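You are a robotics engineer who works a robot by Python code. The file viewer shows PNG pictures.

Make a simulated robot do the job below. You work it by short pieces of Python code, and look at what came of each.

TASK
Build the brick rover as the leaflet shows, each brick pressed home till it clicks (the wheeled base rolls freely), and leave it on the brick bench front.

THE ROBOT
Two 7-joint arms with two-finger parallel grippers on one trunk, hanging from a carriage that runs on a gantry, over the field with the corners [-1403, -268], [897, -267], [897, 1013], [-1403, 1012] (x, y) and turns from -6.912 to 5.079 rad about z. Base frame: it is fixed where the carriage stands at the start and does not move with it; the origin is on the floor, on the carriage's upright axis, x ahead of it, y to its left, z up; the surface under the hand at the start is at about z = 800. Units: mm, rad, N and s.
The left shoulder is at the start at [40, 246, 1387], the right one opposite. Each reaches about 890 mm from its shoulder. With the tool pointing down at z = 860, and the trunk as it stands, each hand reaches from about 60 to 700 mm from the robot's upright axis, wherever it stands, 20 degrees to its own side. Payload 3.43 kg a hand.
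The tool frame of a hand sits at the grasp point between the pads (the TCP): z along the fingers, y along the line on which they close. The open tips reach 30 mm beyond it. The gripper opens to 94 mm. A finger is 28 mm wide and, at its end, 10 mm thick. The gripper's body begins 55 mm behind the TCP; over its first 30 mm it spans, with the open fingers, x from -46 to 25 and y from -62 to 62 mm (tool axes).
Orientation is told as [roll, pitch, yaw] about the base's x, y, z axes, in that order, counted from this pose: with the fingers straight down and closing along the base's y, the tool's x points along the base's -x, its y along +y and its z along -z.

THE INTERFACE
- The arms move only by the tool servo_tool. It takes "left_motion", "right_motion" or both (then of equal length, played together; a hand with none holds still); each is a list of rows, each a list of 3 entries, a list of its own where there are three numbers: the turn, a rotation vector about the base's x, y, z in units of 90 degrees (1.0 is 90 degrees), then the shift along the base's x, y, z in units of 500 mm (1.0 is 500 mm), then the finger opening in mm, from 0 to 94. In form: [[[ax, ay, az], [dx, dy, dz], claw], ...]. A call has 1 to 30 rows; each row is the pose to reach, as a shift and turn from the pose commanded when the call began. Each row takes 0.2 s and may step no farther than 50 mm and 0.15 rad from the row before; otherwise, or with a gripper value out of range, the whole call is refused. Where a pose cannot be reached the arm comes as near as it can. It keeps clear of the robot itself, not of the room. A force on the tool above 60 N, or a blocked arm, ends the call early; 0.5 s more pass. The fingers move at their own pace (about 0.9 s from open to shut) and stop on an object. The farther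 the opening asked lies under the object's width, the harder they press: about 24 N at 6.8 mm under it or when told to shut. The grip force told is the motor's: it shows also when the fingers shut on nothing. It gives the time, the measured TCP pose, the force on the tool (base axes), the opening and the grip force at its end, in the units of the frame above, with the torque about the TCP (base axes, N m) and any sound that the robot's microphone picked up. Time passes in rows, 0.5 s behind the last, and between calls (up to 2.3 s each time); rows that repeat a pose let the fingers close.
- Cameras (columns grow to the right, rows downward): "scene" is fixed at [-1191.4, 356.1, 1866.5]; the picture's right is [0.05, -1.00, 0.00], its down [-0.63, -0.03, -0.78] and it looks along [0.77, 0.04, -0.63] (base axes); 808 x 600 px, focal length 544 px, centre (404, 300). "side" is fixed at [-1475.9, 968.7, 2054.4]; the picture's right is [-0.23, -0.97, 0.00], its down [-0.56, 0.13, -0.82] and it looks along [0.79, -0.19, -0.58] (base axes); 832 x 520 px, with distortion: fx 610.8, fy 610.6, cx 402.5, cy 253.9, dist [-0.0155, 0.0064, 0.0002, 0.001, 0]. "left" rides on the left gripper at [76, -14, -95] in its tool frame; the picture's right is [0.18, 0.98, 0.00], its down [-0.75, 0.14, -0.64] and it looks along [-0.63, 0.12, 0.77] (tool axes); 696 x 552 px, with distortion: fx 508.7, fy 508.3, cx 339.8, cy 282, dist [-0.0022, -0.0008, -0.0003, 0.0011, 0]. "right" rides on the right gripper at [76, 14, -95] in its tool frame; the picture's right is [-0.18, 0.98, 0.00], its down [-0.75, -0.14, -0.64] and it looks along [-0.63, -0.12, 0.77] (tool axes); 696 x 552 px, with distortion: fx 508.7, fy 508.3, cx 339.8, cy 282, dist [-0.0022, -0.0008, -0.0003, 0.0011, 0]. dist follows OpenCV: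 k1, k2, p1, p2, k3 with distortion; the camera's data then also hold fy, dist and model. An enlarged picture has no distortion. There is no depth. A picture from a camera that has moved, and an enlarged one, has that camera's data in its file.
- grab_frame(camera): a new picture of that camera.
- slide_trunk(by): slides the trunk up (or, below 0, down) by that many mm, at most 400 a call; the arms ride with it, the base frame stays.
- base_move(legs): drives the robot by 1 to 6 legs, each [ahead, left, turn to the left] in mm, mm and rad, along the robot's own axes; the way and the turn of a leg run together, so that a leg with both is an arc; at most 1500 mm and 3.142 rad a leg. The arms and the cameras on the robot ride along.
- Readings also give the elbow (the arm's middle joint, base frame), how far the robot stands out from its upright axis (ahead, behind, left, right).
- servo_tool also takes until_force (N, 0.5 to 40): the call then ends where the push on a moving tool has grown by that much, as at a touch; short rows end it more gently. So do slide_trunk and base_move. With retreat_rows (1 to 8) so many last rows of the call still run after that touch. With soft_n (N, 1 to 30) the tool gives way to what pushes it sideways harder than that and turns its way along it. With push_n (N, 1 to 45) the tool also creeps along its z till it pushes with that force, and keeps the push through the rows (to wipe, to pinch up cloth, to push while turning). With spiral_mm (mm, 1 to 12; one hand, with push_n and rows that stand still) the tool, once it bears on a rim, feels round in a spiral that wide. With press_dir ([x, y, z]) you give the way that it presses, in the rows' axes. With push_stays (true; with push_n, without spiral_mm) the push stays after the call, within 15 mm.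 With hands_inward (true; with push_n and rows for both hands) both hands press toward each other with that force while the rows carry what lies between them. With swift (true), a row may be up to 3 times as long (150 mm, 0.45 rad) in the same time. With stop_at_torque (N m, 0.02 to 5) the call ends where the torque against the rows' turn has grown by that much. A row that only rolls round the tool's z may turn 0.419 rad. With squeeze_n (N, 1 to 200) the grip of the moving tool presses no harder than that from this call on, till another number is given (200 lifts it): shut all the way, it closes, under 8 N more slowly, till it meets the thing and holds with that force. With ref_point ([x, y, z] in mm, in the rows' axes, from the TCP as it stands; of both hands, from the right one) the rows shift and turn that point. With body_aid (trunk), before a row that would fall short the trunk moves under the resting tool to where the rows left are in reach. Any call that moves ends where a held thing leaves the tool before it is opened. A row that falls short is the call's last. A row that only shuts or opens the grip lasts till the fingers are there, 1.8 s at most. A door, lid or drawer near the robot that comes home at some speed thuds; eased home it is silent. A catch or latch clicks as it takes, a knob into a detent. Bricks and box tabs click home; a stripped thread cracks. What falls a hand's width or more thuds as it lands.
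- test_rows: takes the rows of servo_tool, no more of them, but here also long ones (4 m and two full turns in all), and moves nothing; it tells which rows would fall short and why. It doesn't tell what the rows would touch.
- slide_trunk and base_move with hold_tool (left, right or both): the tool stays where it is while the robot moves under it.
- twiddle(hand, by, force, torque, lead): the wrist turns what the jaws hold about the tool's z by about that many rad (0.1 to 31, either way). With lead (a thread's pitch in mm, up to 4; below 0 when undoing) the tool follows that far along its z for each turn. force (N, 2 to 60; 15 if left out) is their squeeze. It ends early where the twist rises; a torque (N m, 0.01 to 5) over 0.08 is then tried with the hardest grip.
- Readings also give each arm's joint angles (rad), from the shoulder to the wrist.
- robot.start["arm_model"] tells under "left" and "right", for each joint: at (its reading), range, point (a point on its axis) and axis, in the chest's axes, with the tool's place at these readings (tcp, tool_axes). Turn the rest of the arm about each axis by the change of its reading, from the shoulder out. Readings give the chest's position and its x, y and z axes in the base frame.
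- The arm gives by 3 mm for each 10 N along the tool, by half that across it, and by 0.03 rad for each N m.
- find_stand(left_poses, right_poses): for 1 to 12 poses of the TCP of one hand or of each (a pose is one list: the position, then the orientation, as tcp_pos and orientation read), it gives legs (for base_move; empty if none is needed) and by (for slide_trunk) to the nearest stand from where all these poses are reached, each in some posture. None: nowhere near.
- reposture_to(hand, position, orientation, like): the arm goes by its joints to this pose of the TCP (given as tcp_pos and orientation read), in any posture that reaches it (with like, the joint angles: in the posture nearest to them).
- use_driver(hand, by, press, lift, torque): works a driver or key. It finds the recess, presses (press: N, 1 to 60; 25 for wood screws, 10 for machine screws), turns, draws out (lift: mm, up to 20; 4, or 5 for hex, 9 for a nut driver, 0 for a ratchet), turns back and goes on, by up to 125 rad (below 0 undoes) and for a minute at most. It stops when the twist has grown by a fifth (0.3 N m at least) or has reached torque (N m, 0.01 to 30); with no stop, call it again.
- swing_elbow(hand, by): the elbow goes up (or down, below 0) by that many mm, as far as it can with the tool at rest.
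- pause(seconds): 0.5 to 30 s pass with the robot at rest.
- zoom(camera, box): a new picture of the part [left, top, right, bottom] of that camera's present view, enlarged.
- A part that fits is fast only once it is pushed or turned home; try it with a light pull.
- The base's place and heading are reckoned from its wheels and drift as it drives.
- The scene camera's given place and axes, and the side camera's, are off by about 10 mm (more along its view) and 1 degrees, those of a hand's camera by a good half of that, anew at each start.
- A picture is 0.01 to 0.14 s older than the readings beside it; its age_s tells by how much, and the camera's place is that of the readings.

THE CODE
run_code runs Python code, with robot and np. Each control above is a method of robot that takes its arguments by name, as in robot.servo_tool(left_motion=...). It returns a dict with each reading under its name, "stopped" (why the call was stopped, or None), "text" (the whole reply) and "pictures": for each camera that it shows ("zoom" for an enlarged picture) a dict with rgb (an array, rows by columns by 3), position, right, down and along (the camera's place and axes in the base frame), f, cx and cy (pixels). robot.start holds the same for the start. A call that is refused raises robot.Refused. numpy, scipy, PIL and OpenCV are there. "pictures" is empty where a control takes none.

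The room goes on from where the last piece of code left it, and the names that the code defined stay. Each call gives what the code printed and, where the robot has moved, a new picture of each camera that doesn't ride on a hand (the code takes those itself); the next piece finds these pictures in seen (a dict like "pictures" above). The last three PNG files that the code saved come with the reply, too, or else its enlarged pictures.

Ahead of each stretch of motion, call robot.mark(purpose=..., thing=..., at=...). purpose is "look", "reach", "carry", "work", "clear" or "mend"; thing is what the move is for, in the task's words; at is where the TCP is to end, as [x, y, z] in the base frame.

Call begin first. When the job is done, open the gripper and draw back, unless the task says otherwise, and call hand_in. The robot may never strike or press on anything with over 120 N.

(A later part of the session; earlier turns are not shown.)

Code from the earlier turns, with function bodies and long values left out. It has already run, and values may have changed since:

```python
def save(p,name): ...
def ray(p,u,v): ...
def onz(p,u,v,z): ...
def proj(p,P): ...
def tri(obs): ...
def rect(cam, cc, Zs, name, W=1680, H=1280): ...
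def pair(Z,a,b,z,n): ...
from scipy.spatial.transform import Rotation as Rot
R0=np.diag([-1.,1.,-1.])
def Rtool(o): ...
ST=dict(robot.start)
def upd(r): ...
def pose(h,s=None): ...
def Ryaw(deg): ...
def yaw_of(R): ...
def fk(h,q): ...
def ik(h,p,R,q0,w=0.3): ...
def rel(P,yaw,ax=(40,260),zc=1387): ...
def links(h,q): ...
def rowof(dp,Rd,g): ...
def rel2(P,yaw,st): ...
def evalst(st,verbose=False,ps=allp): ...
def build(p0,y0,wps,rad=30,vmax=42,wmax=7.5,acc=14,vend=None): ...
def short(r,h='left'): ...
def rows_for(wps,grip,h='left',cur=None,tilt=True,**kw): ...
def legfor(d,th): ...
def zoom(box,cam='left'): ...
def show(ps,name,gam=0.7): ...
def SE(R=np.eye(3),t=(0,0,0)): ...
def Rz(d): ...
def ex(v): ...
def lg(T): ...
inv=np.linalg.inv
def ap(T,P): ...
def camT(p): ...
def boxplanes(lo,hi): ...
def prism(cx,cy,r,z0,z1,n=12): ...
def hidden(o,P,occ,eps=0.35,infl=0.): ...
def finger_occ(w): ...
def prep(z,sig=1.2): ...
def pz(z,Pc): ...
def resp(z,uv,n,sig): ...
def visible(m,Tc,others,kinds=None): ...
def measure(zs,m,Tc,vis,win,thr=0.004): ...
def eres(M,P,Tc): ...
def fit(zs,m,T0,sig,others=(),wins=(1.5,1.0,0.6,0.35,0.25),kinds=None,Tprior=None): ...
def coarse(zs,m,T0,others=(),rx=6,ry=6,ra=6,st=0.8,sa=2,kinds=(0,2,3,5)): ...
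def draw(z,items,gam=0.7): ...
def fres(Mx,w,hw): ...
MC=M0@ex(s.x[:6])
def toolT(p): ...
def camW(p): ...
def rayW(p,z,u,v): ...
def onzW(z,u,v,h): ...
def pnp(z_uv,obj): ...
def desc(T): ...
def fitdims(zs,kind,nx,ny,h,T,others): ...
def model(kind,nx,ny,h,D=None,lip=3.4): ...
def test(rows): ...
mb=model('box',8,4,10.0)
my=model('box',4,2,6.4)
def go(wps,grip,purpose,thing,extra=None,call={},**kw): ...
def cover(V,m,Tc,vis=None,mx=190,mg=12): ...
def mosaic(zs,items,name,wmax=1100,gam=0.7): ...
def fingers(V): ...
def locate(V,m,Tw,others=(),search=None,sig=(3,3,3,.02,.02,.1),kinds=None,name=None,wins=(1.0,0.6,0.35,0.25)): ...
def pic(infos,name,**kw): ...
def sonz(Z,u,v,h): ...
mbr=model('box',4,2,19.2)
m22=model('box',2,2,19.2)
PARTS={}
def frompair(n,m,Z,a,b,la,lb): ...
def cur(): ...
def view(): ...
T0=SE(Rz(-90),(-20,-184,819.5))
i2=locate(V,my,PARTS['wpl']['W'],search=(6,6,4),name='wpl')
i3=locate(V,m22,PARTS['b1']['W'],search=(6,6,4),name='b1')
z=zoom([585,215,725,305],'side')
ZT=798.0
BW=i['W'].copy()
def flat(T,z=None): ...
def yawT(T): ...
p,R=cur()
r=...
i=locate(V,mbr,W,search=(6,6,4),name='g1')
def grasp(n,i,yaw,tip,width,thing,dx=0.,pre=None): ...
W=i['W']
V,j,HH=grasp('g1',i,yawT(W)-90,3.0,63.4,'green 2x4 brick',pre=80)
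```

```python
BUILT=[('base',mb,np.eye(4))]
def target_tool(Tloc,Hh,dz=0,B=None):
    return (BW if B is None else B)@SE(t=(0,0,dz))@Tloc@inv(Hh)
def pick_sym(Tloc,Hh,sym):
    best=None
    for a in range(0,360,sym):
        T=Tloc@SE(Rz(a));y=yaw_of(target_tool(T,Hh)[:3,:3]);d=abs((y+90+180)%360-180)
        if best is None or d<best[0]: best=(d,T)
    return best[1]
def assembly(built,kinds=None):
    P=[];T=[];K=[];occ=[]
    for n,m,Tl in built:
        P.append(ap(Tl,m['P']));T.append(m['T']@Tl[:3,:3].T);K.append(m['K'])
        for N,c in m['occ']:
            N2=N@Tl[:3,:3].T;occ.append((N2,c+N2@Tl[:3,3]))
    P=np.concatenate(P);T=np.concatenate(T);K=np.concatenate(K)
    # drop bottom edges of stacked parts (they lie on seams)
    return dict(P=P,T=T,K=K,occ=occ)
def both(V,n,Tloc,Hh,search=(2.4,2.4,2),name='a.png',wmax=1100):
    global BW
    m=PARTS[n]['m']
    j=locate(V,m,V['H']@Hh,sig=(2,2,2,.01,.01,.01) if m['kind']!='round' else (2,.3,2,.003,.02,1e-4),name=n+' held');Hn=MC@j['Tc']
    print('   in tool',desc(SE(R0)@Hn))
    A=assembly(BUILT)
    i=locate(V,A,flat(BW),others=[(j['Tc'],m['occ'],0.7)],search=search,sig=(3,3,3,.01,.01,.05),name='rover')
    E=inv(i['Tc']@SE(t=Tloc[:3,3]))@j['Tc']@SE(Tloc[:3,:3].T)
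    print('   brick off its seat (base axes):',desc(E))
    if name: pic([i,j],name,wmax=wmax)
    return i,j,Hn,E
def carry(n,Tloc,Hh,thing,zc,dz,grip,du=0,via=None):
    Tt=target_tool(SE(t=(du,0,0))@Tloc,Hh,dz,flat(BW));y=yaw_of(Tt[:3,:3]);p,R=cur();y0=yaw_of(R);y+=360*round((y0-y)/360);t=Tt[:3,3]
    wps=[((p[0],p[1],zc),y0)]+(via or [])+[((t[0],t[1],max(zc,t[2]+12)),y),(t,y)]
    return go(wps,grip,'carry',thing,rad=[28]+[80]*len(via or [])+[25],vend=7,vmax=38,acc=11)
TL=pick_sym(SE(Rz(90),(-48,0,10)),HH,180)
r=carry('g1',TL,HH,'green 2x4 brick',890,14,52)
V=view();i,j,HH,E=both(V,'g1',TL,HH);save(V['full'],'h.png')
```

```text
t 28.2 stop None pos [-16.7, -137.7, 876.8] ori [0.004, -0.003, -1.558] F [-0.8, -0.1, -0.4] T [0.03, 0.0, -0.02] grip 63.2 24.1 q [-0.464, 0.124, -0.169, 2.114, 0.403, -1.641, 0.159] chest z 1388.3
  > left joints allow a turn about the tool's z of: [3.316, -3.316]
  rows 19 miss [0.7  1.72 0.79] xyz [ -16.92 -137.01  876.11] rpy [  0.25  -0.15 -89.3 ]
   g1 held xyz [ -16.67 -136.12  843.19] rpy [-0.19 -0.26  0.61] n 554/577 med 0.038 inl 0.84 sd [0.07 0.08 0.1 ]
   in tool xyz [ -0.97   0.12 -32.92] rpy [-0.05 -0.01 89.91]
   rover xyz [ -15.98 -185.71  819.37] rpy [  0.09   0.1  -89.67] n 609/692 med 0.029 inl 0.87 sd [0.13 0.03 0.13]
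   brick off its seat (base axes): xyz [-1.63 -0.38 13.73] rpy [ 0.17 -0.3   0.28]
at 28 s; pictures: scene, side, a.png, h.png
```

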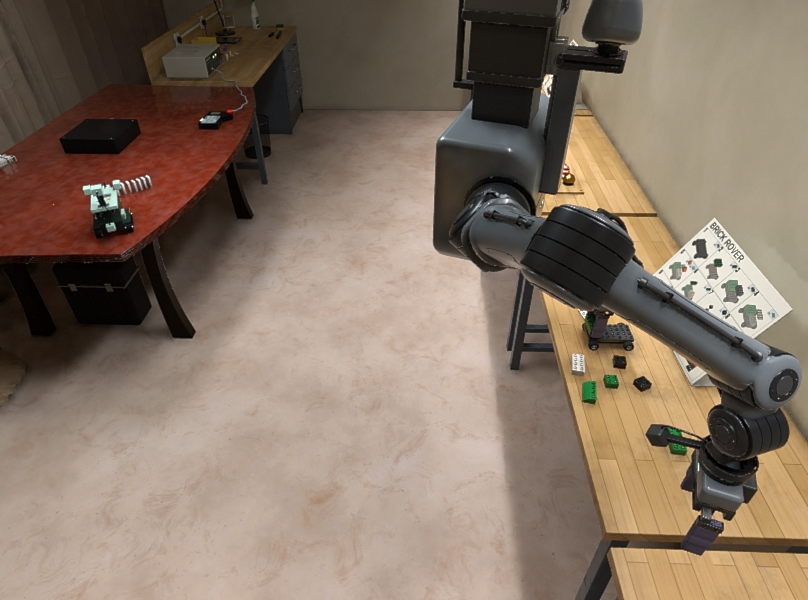

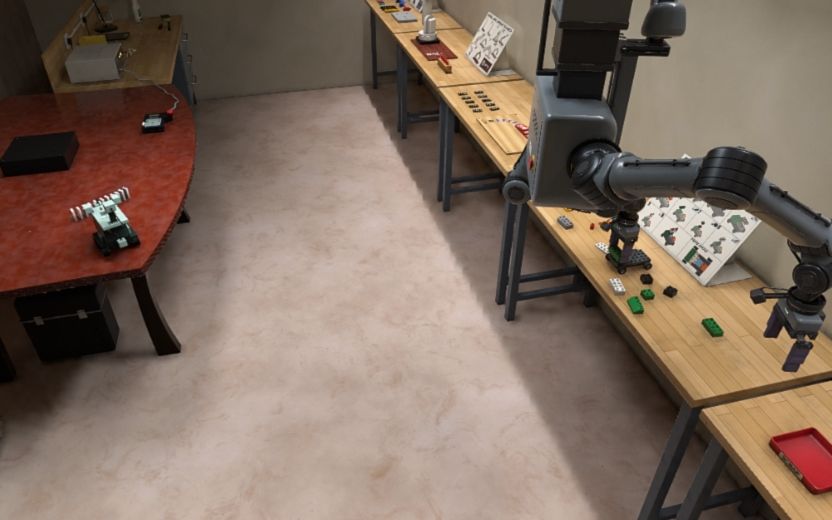

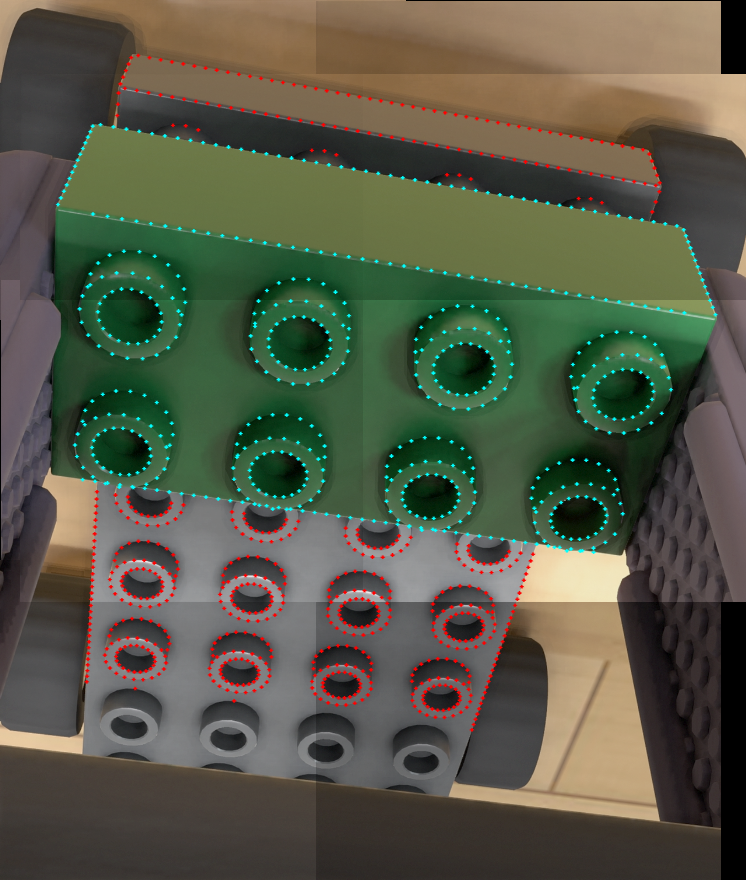

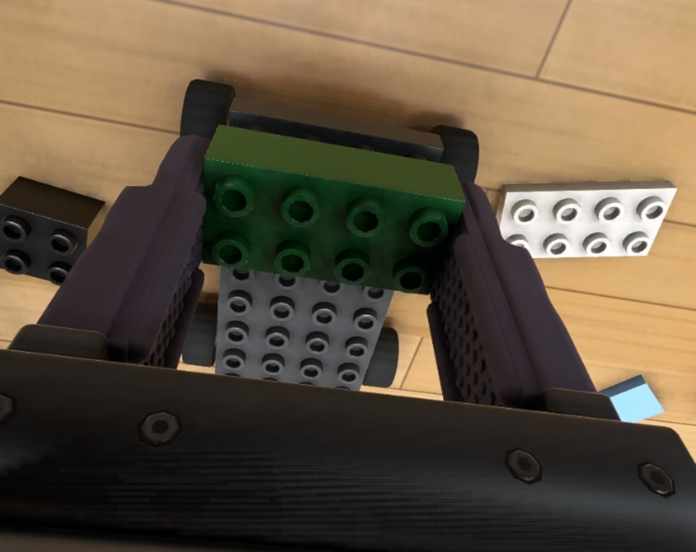

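```python
def delta(V,i,Tloc,E,off,rot=1.):
    Sw=i['W']@SE(t=Tloc[:3,3])
    Rt=Rot.from_rotvec(Rot.from_matrix(E[:3,:3]).as_rotvec()*(1-np.array(rot))).as_matrix()
    Tn=Sw@SE(Rt,off)@inv(E)@inv(Sw)@V['H']
    return Tn[:3,3]-V['H'][:3,3],Rot.from_matrix(Tn[:3,:3]@V['H'][:3,:3].T).as_rotvec()
def mv(dp,rv,grip,fr,purpose,thing,fl=None,**call):
    fl=fl or fr
    rows=[[list(map(float,np.array(rv)*a/(np.pi/2))),[float(dp[0]*a/500),float(dp[1]*a/500),float(dp[2]*b/500)],float(grip)] for a,b in zip(fl,fr)]
    robot.mark(purpose=purpose,thing=thing,at=[round(float(x),1) for x in cur()[0]+dp])
    print('  cmd',np.round(dp,2),np.degrees(rv).round(2))
    r=upd(robot.servo_tool(left_motion=rows,**call));short(r);return r
BW=i['W'].copy()
dp,rv=delta(V,i,TL,E,(0,0,5.6))
r=mv(dp,rv,52,[.3,.6,.85,1],'carry','green 2x4 brick',fl=[.5,.9,1,1])
V=view();i,j,HH,E=both(V,'g1',TL,HH)
```

```text
cmd [ 0.49 -1.78 -8.13] [ 0.3   0.17 -0.28]
t 29.2 stop None pos [-16.9, -139.8, 868.4] ori [0.003, 0.004, -1.567] F [-0.3, -0.4, -0.6] T [0.0, 0.01, -0.01] grip 63.2 24.1 q [-0.459, 0.101, -0.152, 2.084, 0.396, -1.627, 0.129] chest z 1388.3
  > left joints allow a turn about the tool's z of: [3.316, -3.316]
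   g1 held xyz [ -16.37 -137.93  834.2 ] rpy [ 0.18 -0.22  0.1 ] n 549/577 med 0.030 inl 0.82 sd [0.07 0.07 0.1 ]
   in tool xyz [ -0.96   0.11 -32.89] rpy [-0.12 -0.   89.89]
   rover xyz [ -16.6  -185.75  819.02] rpy [  0.04   0.19 -89.64] n 362/654 med 0.037 inl 0.89 sd [0.13 0.05 0.13]
   brick off its seat (base axes): xyz [0.13 0.53 5.01] rpy [ 0.18 -0.01 -0.26]
at 29 s; pictures: scene, side, a.png
```

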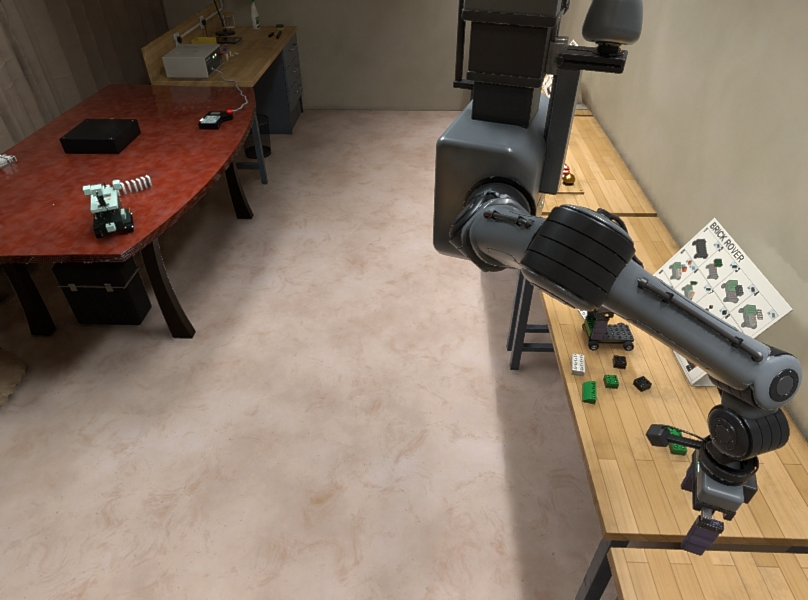

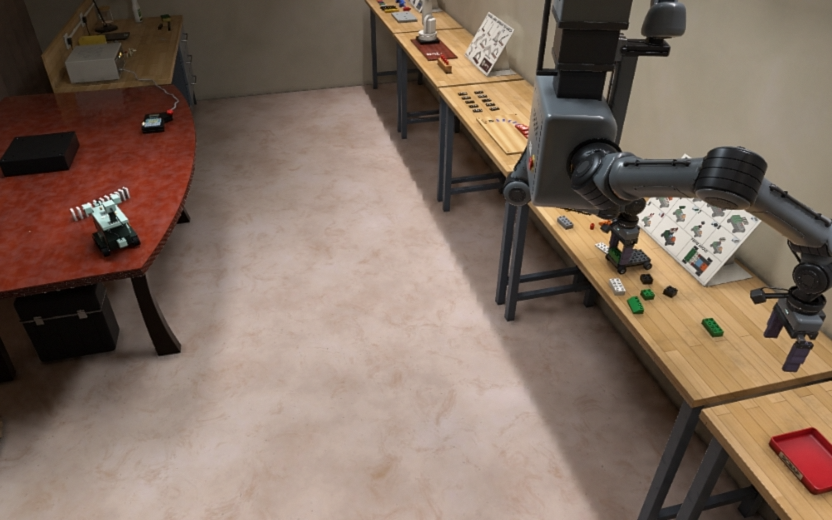

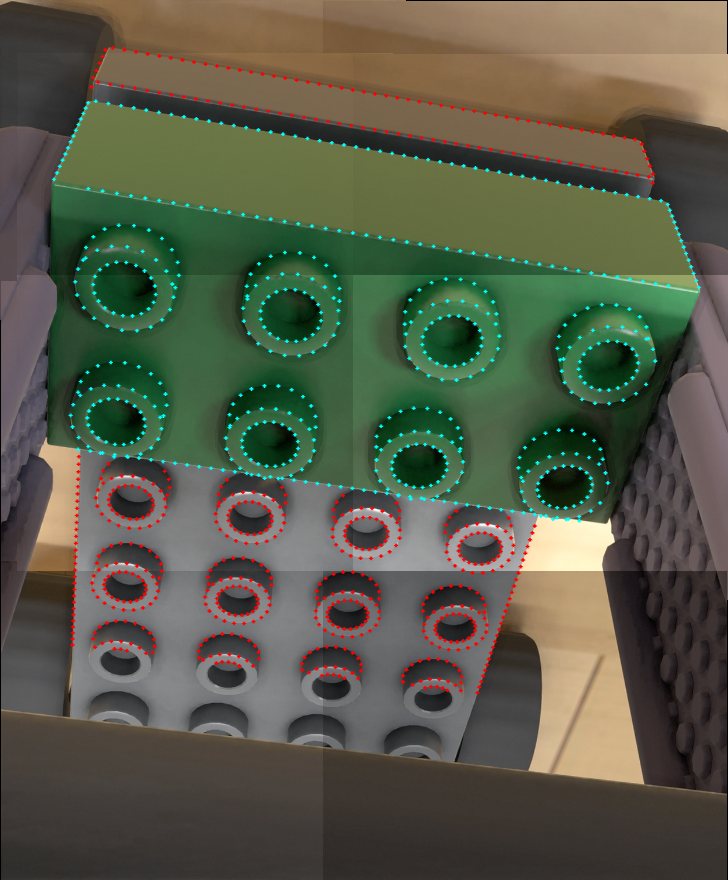

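```python
BW=i['W'].copy()
dp,rv=delta(V,i,TL,E,(0,0,-4.0),rot=0.6)
r=mv(dp,rv,52,[.1,.22,.36,.5,.65,.8,.92,1,1],'work','green 2x4 brick',fl=[.7,1,1,1,1,1,1,1,1],until_force=20)
print(r.keys())
V=view();i,j,HH,E=both(V,'g1',TL,HH)
```

```text
cmd [-0.46  0.15 -9.01] [0.01 0.11 0.16]
t 31.2 stop None pos [-17.6, -140.5, 864.8] ori [0.003, -0.001, -1.567] F [0.7, 0.3, 17.0] T [0.04, -0.01, -0.02] grip 63.2 23.4 q [-0.456, 0.096, -0.15, 2.075, 0.394, -1.616, 0.127] chest z 1388.4
  > left joints allow a turn about the tool's z of: [3.665, -3.491]
dict_keys(['stopped', 'text', 't', 'left_tcp_pos', 'left_orientation', 'left_wrist_force', 'left_ft_torque', 'left_grip_width', 'left_grip_force', 'left_joint angles', 'left_elbow', 'right_tcp_pos', 'right_orientation', 'right_wrist_force', 'right_ft_torque', 'right_grip_width', 'right_grip_force', 'right_joint angles', 'right_elbow', "left joints allow a turn about the tool's z of", 'trunk travel left (down, up)', 'robot x, y, heading', 'stands out', 'chest position', 'chest axes', 'pictures'])
   g1 held xyz [ -17.61 -140.37  831.2 ] rpy [-0.05 -0.19  0.13] n 544/577 med 0.038 inl 0.85 sd [0.07 0.08 0.1 ]
   in tool xyz [ -0.97   0.12 -32.92] rpy [-0.06 -0.01 89.91]
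   rover xyz [ -17.51 -188.2   818.67] rpy [ -0.06   0.11 -89.84] n 335/613 med 0.047 inl 0.76 sd [0.12 0.05 0.12]
   brick off its seat (base axes): xyz [0.14 0.02 2.44] rpy [ 0.25 -0.16 -0.04]
at 31 s; pictures: scene, side, a.png
```

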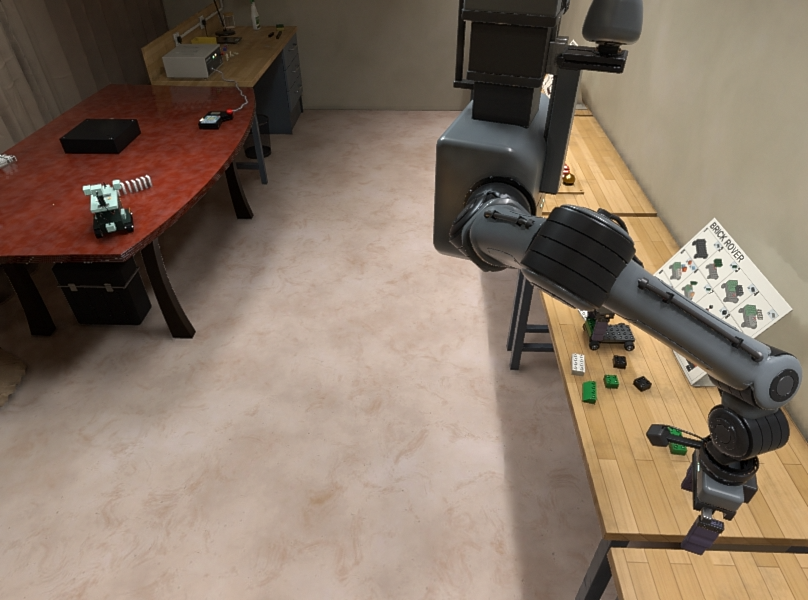

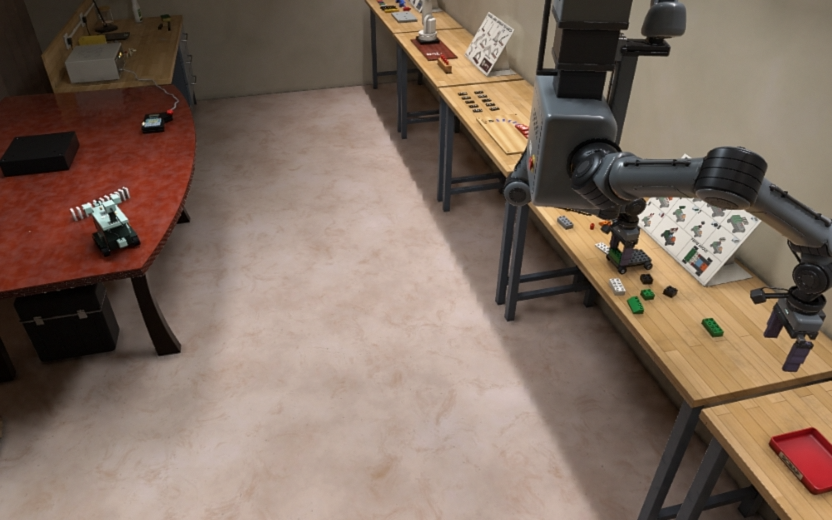

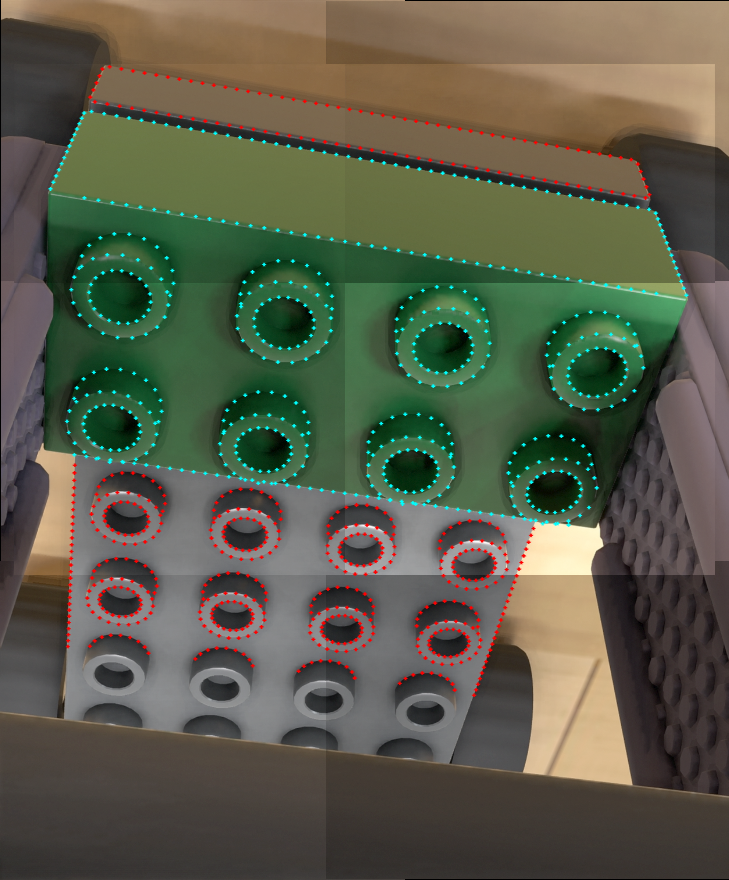

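```python
BW=i['W'].copy()
r=mv(np.array([0,0,-5.5]),np.zeros(3),52,[.2,.4,.6,.8,1,1],'work','green 2x4 brick',until_force=20)
V=view();i,j,HH,E=both(V,'g1',TL,HH)
```

```text
cmd [ 0.   0.  -5.5] [0. 0. 0.]
t 32.6 stop None pos [-17.1, -141.0, 861.5] ori [0.001, -0.003, -1.567] F [0.7, -0.3, 20.9] T [0.06, 0.14, 0.13] grip 63.2 23.9 q [-0.456, 0.089, -0.147, 2.066, 0.393, -1.606, 0.12] chest z 1387.2
  > left joints allow a turn about the tool's z of: [3.84, -3.491]
  > heard: click
   g1 held xyz [ -17.03 -139.66  828.35] rpy [-0.02 -0.08  0.05] n 553/576 med 0.038 inl 0.85 sd [0.07 0.08 0.1 ]
   in tool xyz [ -0.99   0.12 -32.86] rpy [ 0.07 -0.04 89.91]
   rover xyz [ -17.02 -187.56  818.46] rpy [  0.05  -0.01 -89.97] n 543/546 med 0.018 inl 0.95 sd [0.09 0.03 0.08]
   brick off its seat (base axes): xyz [ 0.11  0.03 -0.11] rpy [ 0.03 -0.02  0.02]
at 34 s; pictures: scene, side, a.png
```

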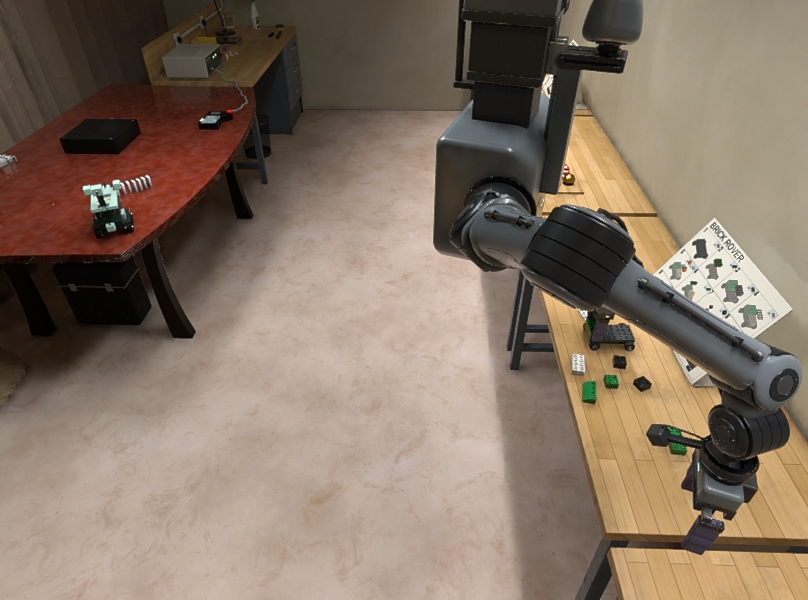

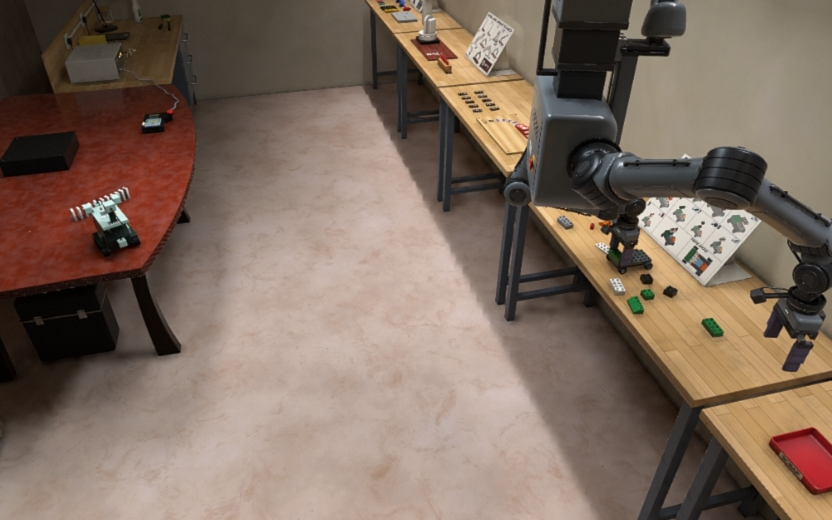

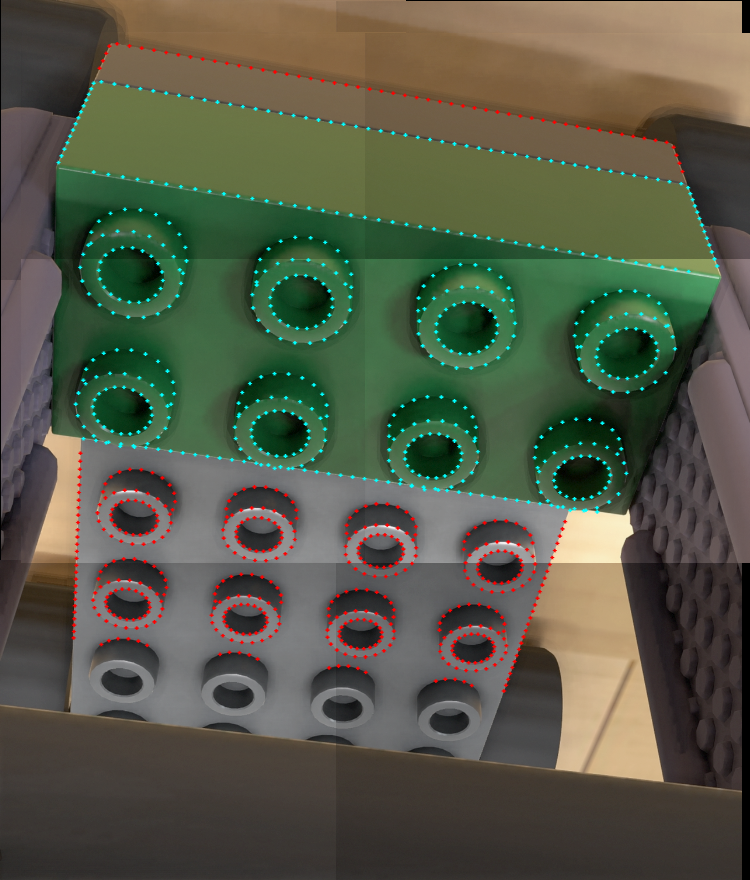

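```python
def leave(thing_done,open_to,zc,nxt,yaw,zh,grip2,thing,dx=0.,via=None,dry=False,k=0.36):
    p,R=cur();y0=yaw_of(R);un=max(0,ST['left_wrist_force'][2])*k;g=ST['left_grip_width']
    gh=max(0,g-11)
    c=PARTS[nxt]['W'][:3,3]+Rz(yaw)[:,0]*dx
    wps=[((p[0],p[1],zc),y0)]+(via or [])+[((c[0],c[1],max(zh+12,min(zc,zh+35))),yaw),((c[0],c[1],zh),yaw)]
    rows=rows_for(wps,lambda f:open_to+(grip2-open_to)*min(1,max(0,(f-0.25)*2.5)),cur=(p,R),rad=[22]+[80]*len(via or [])+[25],acc=11,vend=8)
    if dry: print(len(rows),test(rows));return
    robot.mark(purpose='clear',thing=thing_done,at=[round(float(x),1) for x in p])
    z=lambda d:[0.,0.,float(d/500)]
    r=upd(robot.servo_tool(left_motion=[[[0,0,0],z(un*.55),gh],[[0,0,0],z(un),gh],[[0,0,0],z(un),float(open_to)]]));short(r)
    assert r['stopped'] is None and r['left_grip_width']>open_to-2
    V1=view()
    r=go([((cur()[0][0],cur()[0][1],zc),y0)]+wps[1:],lambda f:open_to+(grip2-open_to)*min(1,max(0,(f-0.25)*2.5)),'reach',thing,rad=[22]+[80]*len(via or [])+[25],acc=11,vend=8)
    return V1
BW=i['W'].copy();BUILT.append(('g1',mbr,TL))
yw=yawT(PARTS['g2']['W'])-90
leave('green 2x4 brick',76,897,'g2',yw,860,80,'second green 2x4 brick',dry=True)
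p,R=cur();c=PARTS['g2']['W'][:3,3]
print(robot.test_rows(left_motion=[rowof(np.array([c[0],c[1],z])-p,Ryaw(yw)@R.T,80) for z in(880,830)])['text'])
```

```text
15 left hand would fall short: row 11, 12, 13, 14, 15 (row 11: the arm would meet the robot's body; short by 23.0 mm and 0.0 rad; another posture of the arm reaches the last pose; with body_aid the robot looks for a place from which the rows are in reach)
every row is in reach
at 34 s; pictures: scene, side
```

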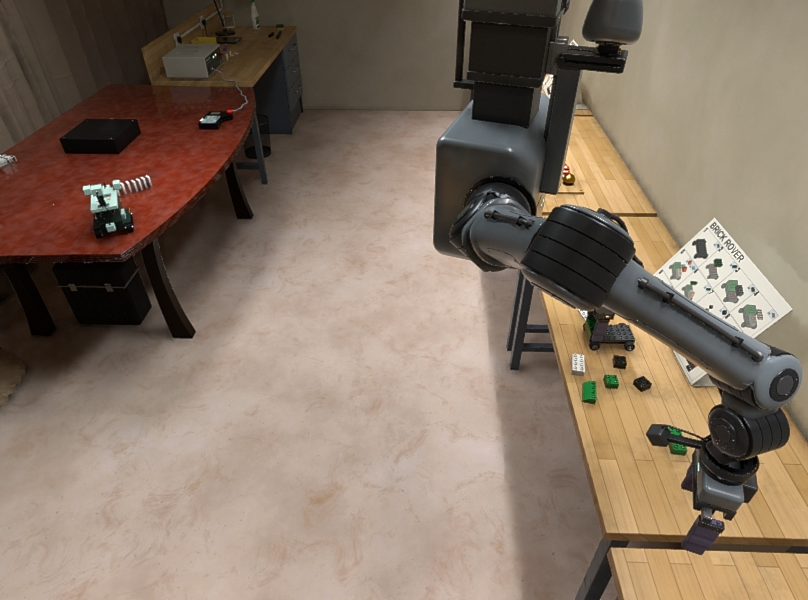

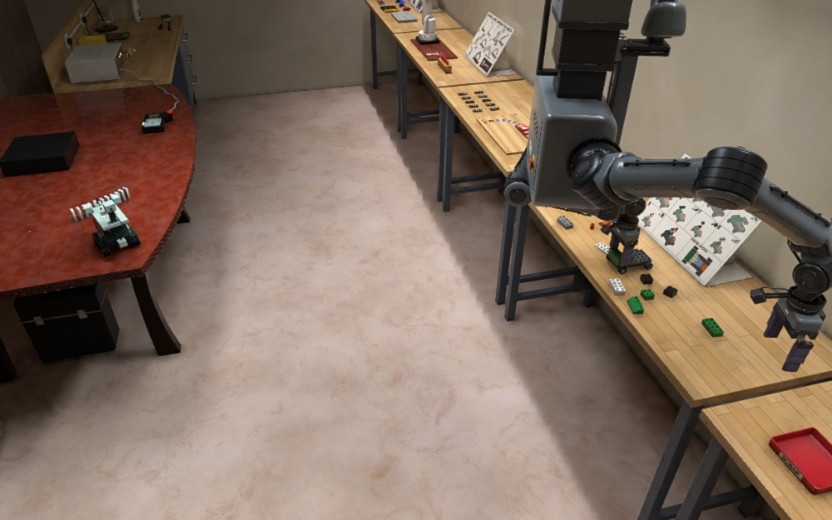

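```python
p,R=cur();y0=yaw_of(R);pc=p-[0,0,8]
def tst(wps,rad,**kw):
    rows=rows_for(wps,78,cur=(pc,R),rad=rad,acc=11,vend=8,**kw);print(len(rows),test(rows)[:230])
c=PARTS['g2']['W'][:3,3]
tst([((p[0],p[1],892),y0),((c[0],c[1],870),yw),((c[0],c[1],830),yw)],[22,25])
tst([((p[0],p[1],892),y0),((-150,-220,875),yw),((c[0],c[1],865),yw),((c[0],c[1],830),yw)],[22,80,25])
tst([((p[0],p[1],892),y0),((-170,-260,880),yw),((c[0],c[1],870),yw),((c[0],c[1],830),yw)],[22,80,25])
tst([((p[0],p[1],892),y0),((c[0],c[1],870),yw),((c[0],c[1],830),yw)],[22,25],vmax=25)
print(robot.find_stand(left_poses=[[float(c[0]),float(c[1]),z,0,0,float(np.radians(yw))] for z in(830,880)])['text'])
```

```text
15 left hand would fall short: row 11 (row 11: the arm would meet the robot's body; short by 33.0 mm and 0.017 rad; another posture of the arm reaches the last pose; with body_aid the robot looks for a place from which the rows are i
15 every row is in reach
16 left hand would fall short: row 12 (row 12: the arm would meet the robot's body; short by 11.0 mm and 0.0 rad; another posture of the arm reaches the last pose; with body_aid the robot looks for a place from which the rows are in 
20 left hand would fall short: row 15 (row 15: the arm would meet the robot's body; short by 9.0 mm and 0.0 rad; another posture of the arm reaches the last pose; with body_aid the robot looks for a place from which the rows are in r
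legs: [[75.0, 0.0, 0.0]]
by: -100.0
at 34 s; pictures: scene, side
```

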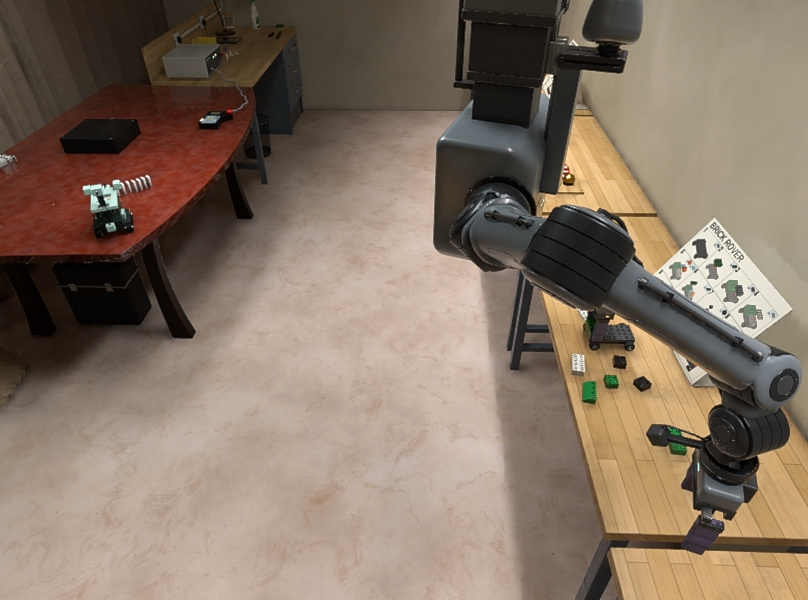

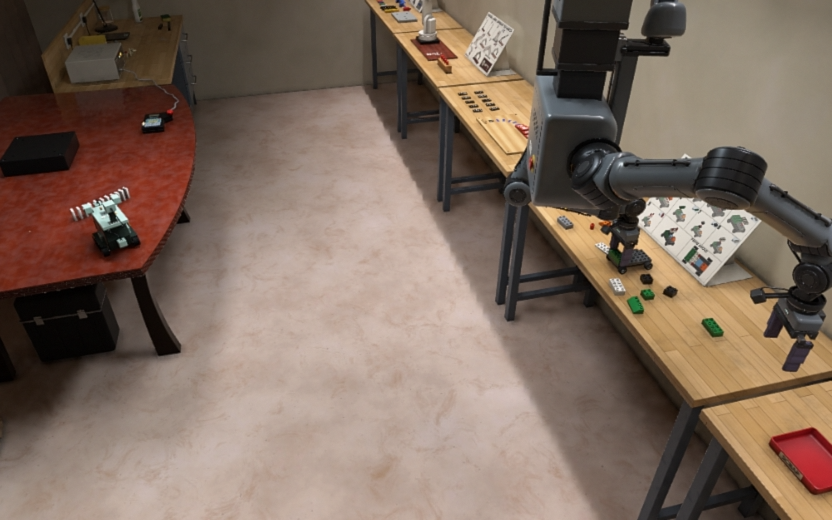

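```python
for n,yy in(('gs',-102),('white',-101),('b1',-100),('b2',-62)):
    c=PARTS[n]['W'][:3,3];print(n)
    tst([((p[0],p[1],935),y0),((c[0],c[1],900),yy),((c[0],c[1],830),yy)],[22,25])
tst([((p[0],p[1],975),y0),((p[0],p[1]-40,975),y0)],[5])
# same paths as if the robot stood 70 mm further to -x
sh=np.array([70.,0,0])
for n,yy in(('g2',yw),('gs',-102),('white',-101),('red1',-80),('grey',-174),('orange',10)):
    c=PARTS[n]['W'][:3,3]+sh;print('shifted',n)
    tst([((p[0],p[1],915),y0),((c[0],c[1],900),yy),((c[0],c[1],830),yy)],[22,25])
```

```text
gs
13 every row is in reach
white
11 every row is in reach
b1
11 every row is in reach
b2
13 every row is in reach
8 left hand would fall short: row 6, 7, 8 (row 6: the arm would meet the robot's body; short by 10.0 mm and 0.0 rad; the last pose is in reach with the trunk moved by -50.0 mm; with body_aid the robot looks for a place from which th
shifted g2
15 every row is in reach
shifted gs
11 every row is in reach
shifted white
9 every row is in reach
shifted red1
20 every row is in reach
shifted grey
19 every row is in reach
shifted orange
21 every row is in reach
at 34 s; pictures: scene, side
```

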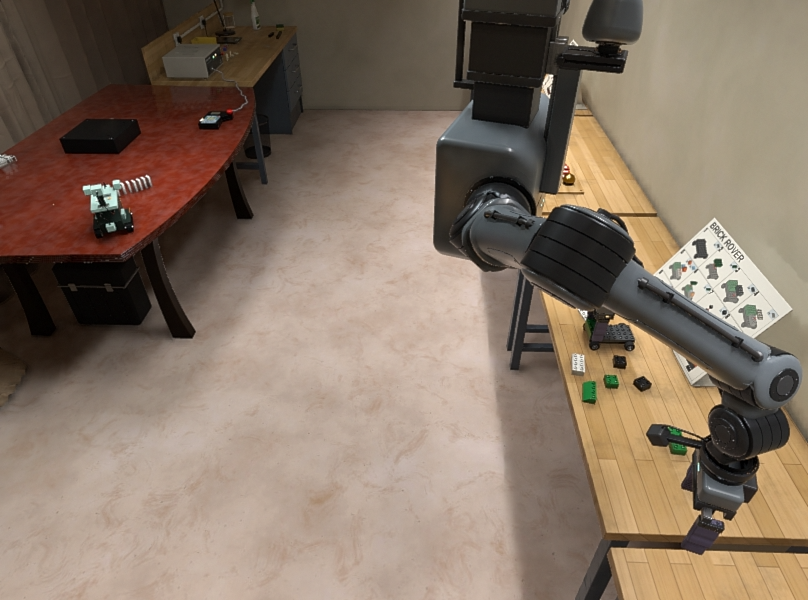

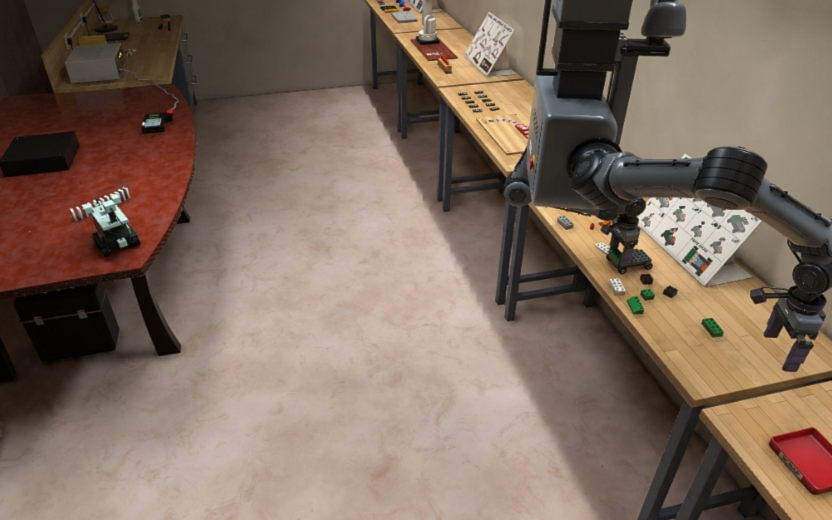

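```python
for sh in (np.array([70.,0,0]),np.array([70.,-30,0]),np.array([90.,-40,0])):
    print(sh)
    t=np.array([-17,-178,0])+sh
    tst([((p[0],p[1],890),y0),((t[0],t[1],900),y0),((t[0],t[1],975),y0),((t[0]-24,t[1],975),y0),((t[0]-24,t[1],938),y0)],[22,22,10,10])
    for n,yy in(('g2',yw),('red1',-80)):
        c=PARTS[n]['W'][:3,3]+sh
        tst([((p[0],p[1],900),y0),((c[0],c[1],890),yy),((c[0],c[1],830),yy)],[22,25])
```

```text
[70.  0.  0.]
10 left hand would fall short: row 5, 6, 7, 8, 9, 10 (row 5: the arm would meet the robot's body; short by 19.0 mm and 0.0 rad; another posture of the arm reaches the last pose; with body_aid the robot looks for a place from which th
14 every row is in reach
20 every row is in reach
[ 70. -30.   0.]
11 left hand would fall short: row 6, 7, 8, 9, 10, 11 (row 6: the arm would meet the robot's body; short by 35.0 mm and 0.0 rad; another posture of the arm reaches the last pose; with body_aid the robot looks for a place from which t
15 every row is in reach
20 every row is in reach
[ 90. -40.   0.]
11 left hand would fall short: row 6, 7, 8, 9, 10, 11 (row 6: the arm would meet the robot's body; short by 33.0 mm and 0.0 rad; another posture of the arm reaches the last pose; with body_aid the robot looks for a place from which t
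14 every row is in reach
20 every row is in reach
at 34 s; pictures: scene, side
```

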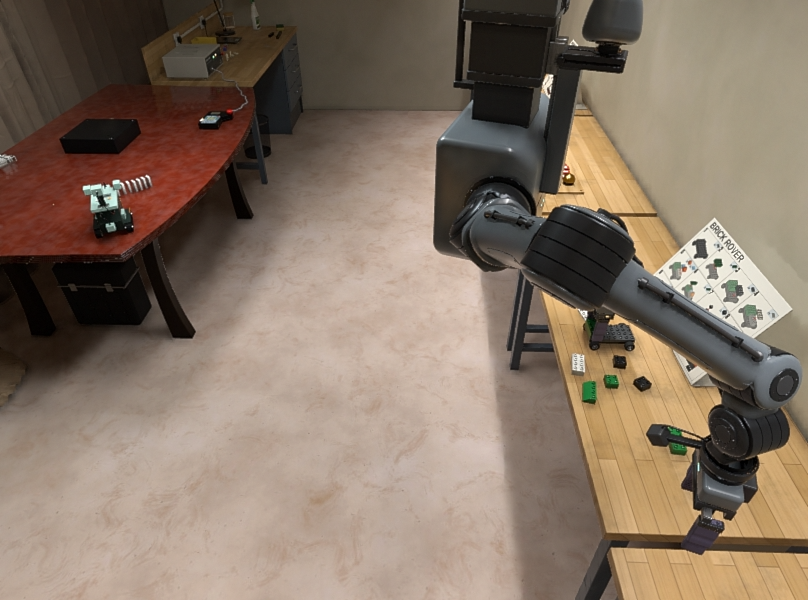

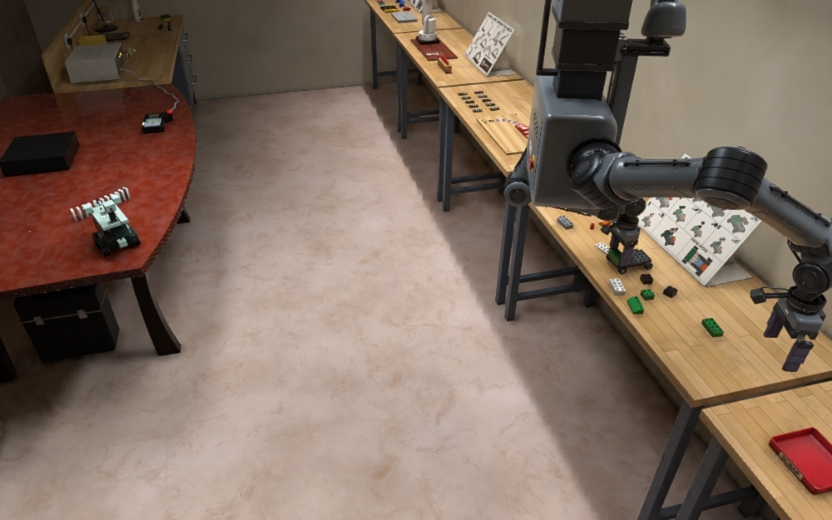

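```python
def release(thing,open_to,k=0.36):
    p,R=cur();un=max(0,ST['left_wrist_force'][2])*k;gh=max(0,ST['left_grip_width']-11)
    robot.mark(purpose='clear',thing=thing,at=[round(float(x),1) for x in p])
    z=lambda d:[0.,0.,float(d/500)]
    r=upd(robot.servo_tool(left_motion=[[[0,0,0],z(un*.55),gh],[[0,0,0],z(un),gh],[[0,0,0],z(un),float(open_to)]]));short(r)
    assert r['stopped'] is None and r['left_grip_width']>open_to-2
    print('  released at',cur()[0].round(1),'from',p.round(1))
def safego(wps,grip,purpose,thing,**kw):
    tx=test(rows_for(wps,grip,cur=cur(),**kw))
    if not tx.startswith('every row'): print('NOT RUN:',tx);raise SystemExit
    return go(wps,grip,purpose,thing,**kw)
release('green 2x4 brick',76)
V=view();i=locate(V,assembly(BUILT),flat(BW),search=(4,2,2),name='rover');BW=i['W'].copy()
p,R=cur();y0=yaw_of(R);c=PARTS['g2']['W'][:3,3]
r=safego([((p[0],p[1],893),y0),((-150,-220,877),yw),((c[0],c[1],866),yw),((c[0],c[1],856),yw)],lambda f:76+6*min(1,2*f),'reach','second green 2x4 brick',rad=[14,80,12],acc=11,vend=8,vmax=36)
V=view();i=locate(V,mbr,PARTS['g2']['W'],search=(7,7,4),name='g2');pic([i],'a.png',wmax=700)
```

```text
t 35.2 stop None pos [-17.0, -138.8, 860.1] ori [0.002, 0.0, -1.559] F [0.0, -0.3, 0.7] T [-0.01, -0.01, -0.02] grip 76.1 0.1 q [-0.463, 0.089, -0.148, 2.068, 0.396, -1.6, 0.126] chest z 1387.5
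  > left joints allow a turn about the tool's z of: [3.491, -3.491]
  released at [ -17.  -138.8  860.3] from [ -17.2 -140.6  861.2]
   rover xyz [ -16.58 -186.71  818.99] rpy [  0.05   0.16 -89.6 ] n 1127/1220 med 0.029 inl 0.84 sd [0.05 0.03 0.05]
t 39.8 stop None pos [-377.1, -252.6, 855.7] ori [-0.004, 0.005, -1.686] F [-0.5, -0.4, -0.4] T [-0.03, 0.02, 0.04] grip 81.8 0.0 q [0.504, -0.246, -0.501, 0.908, -0.44, -1.452, 1.216] chest z 1387.4
  > left joints allow a turn about the tool's z of: [6.283, 0.0]
  rows 16 miss [-1.22 -0.09 -0.09] xyz [-377.8  -252.86  855.91] rpy [ -0.19   0.31 -96.64]
   g2 xyz [-376.54 -256.58  797.75] rpy [ 0.24 -0.24 -5.89] n 430/635 med 0.076 inl 0.64 sd [0.11 0.12 0.2 ]
at 40 s; pictures: scene, side, a.png
```

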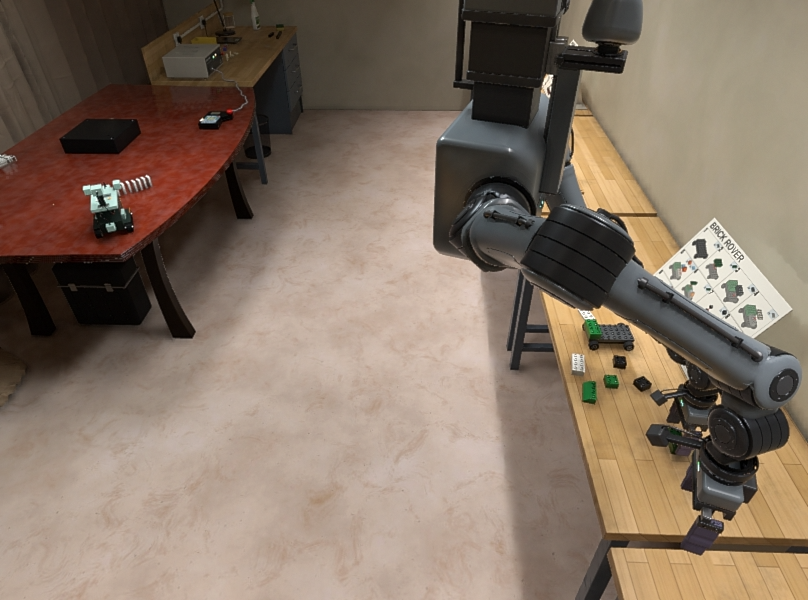

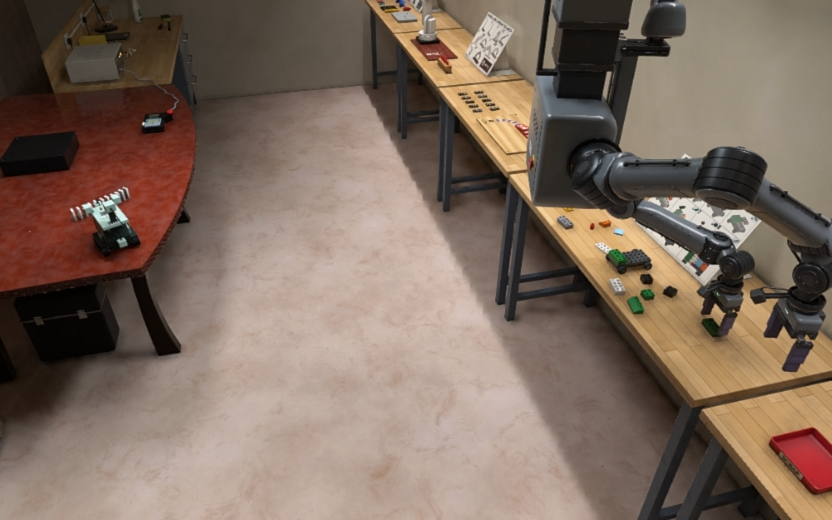

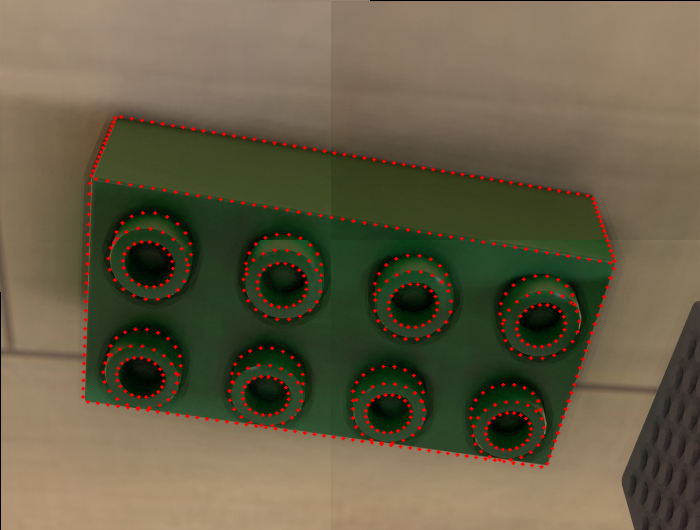

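```python
def carry(n,Tloc,Hh,thing,z0,zc,dz,grip,du=0,via=None,r2=22):
    Tt=target_tool(SE(t=(du,0,0))@Tloc,Hh,dz,flat(BW));y=yaw_of(Tt[:3,:3]);p,R=cur();y0=yaw_of(R);y+=360*round((y0-y)/360);t=Tt[:3,3]
    wps=[((p[0],p[1],z0),y0)]+(via or [])+[((t[0],t[1],max(zc,t[2]+8)),y),(t,y)]
    return safego(wps,grip,'carry',thing,rad=[18]+[80]*len(via or [])+[r2],vend=7,vmax=38,acc=11)
W=i['W'];V,j,HH=grasp('g2',i,yawT(W)-90,3.0,63.4,'second green 2x4 brick',dx=1.5)
TL=pick_sym(SE(Rz(90),(-16,0,10)),HH,180)
r=carry('g2',TL,HH,'second green 2x4 brick',866,888,14,52,du=4,via=[((-160,-215,880),-93)])
V=view();i,j,HH,E=both(V,'g2',TL,HH)
```

```text
t 41.5 stop None pos [-375.8, -258.6, 830.3] ori [0.0, 0.0, -1.666] F [0.9, -0.4, 1.0] T [-0.02, -0.01, -0.04] grip 63.2 24.2 q [0.545, -0.248, -0.531, 0.782, -0.389, -1.354, 1.203] chest z 1387.4
  > left joints allow a turn about the tool's z of: [6.109, -0.175]
  rows 5 miss [ 1.31 -1.18 -0.68] xyz [-375.38 -259.25  830.07] rpy [ -0.03   0.05 -95.45]
   g2 held xyz [-375.25 -256.52  797.52] rpy [ 0.44 -0.07 -5.67] n 426/575 med 0.074 inl 0.63 sd [0.1  0.11 0.16]
   in tool xyz [ -2.7   -0.11 -32.55] rpy [ 0.39 -0.1  89.78]
t 44.8 stop None pos [-15.2, -174.9, 875.1] ori [0.005, -0.001, -1.568] F [-0.5, 1.1, 0.1] T [0.0, 0.02, 0.02] grip 63.2 23.8 q [-0.312, -0.178, 0.278, 2.018, -0.726, -1.698, 0.745] chest z 1387.2
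  > left joints allow a turn about the tool's z of: [0.349, -3.491]
  rows 15 miss [ 1.43  2.1  -0.17] xyz [ -15.04 -175.09  875.38] rpy [  0.33  -0.06 -89.88]
   g2 held xyz [ -14.76 -172.76  842.29] rpy [-0.09 -0.32  0.21] n 576/583 med 0.027 inl 0.84 sd [0.06 0.07 0.09]
   in tool xyz [ -2.35   0.09 -33.1 ] rpy [-0.03  0.01 90.1 ]
   rover xyz [ -16.42 -186.23  818.28] rpy [  0.07   0.13 -89.72] n 1007/1261 med 0.032 inl 0.89 sd [0.05 0.03 0.07]
   brick off its seat (base axes): xyz [ 2.48  1.76 13.98] rpy [ 0.25 -0.22 -0.07]
at 45 s; pictures: scene, side, a.png
```

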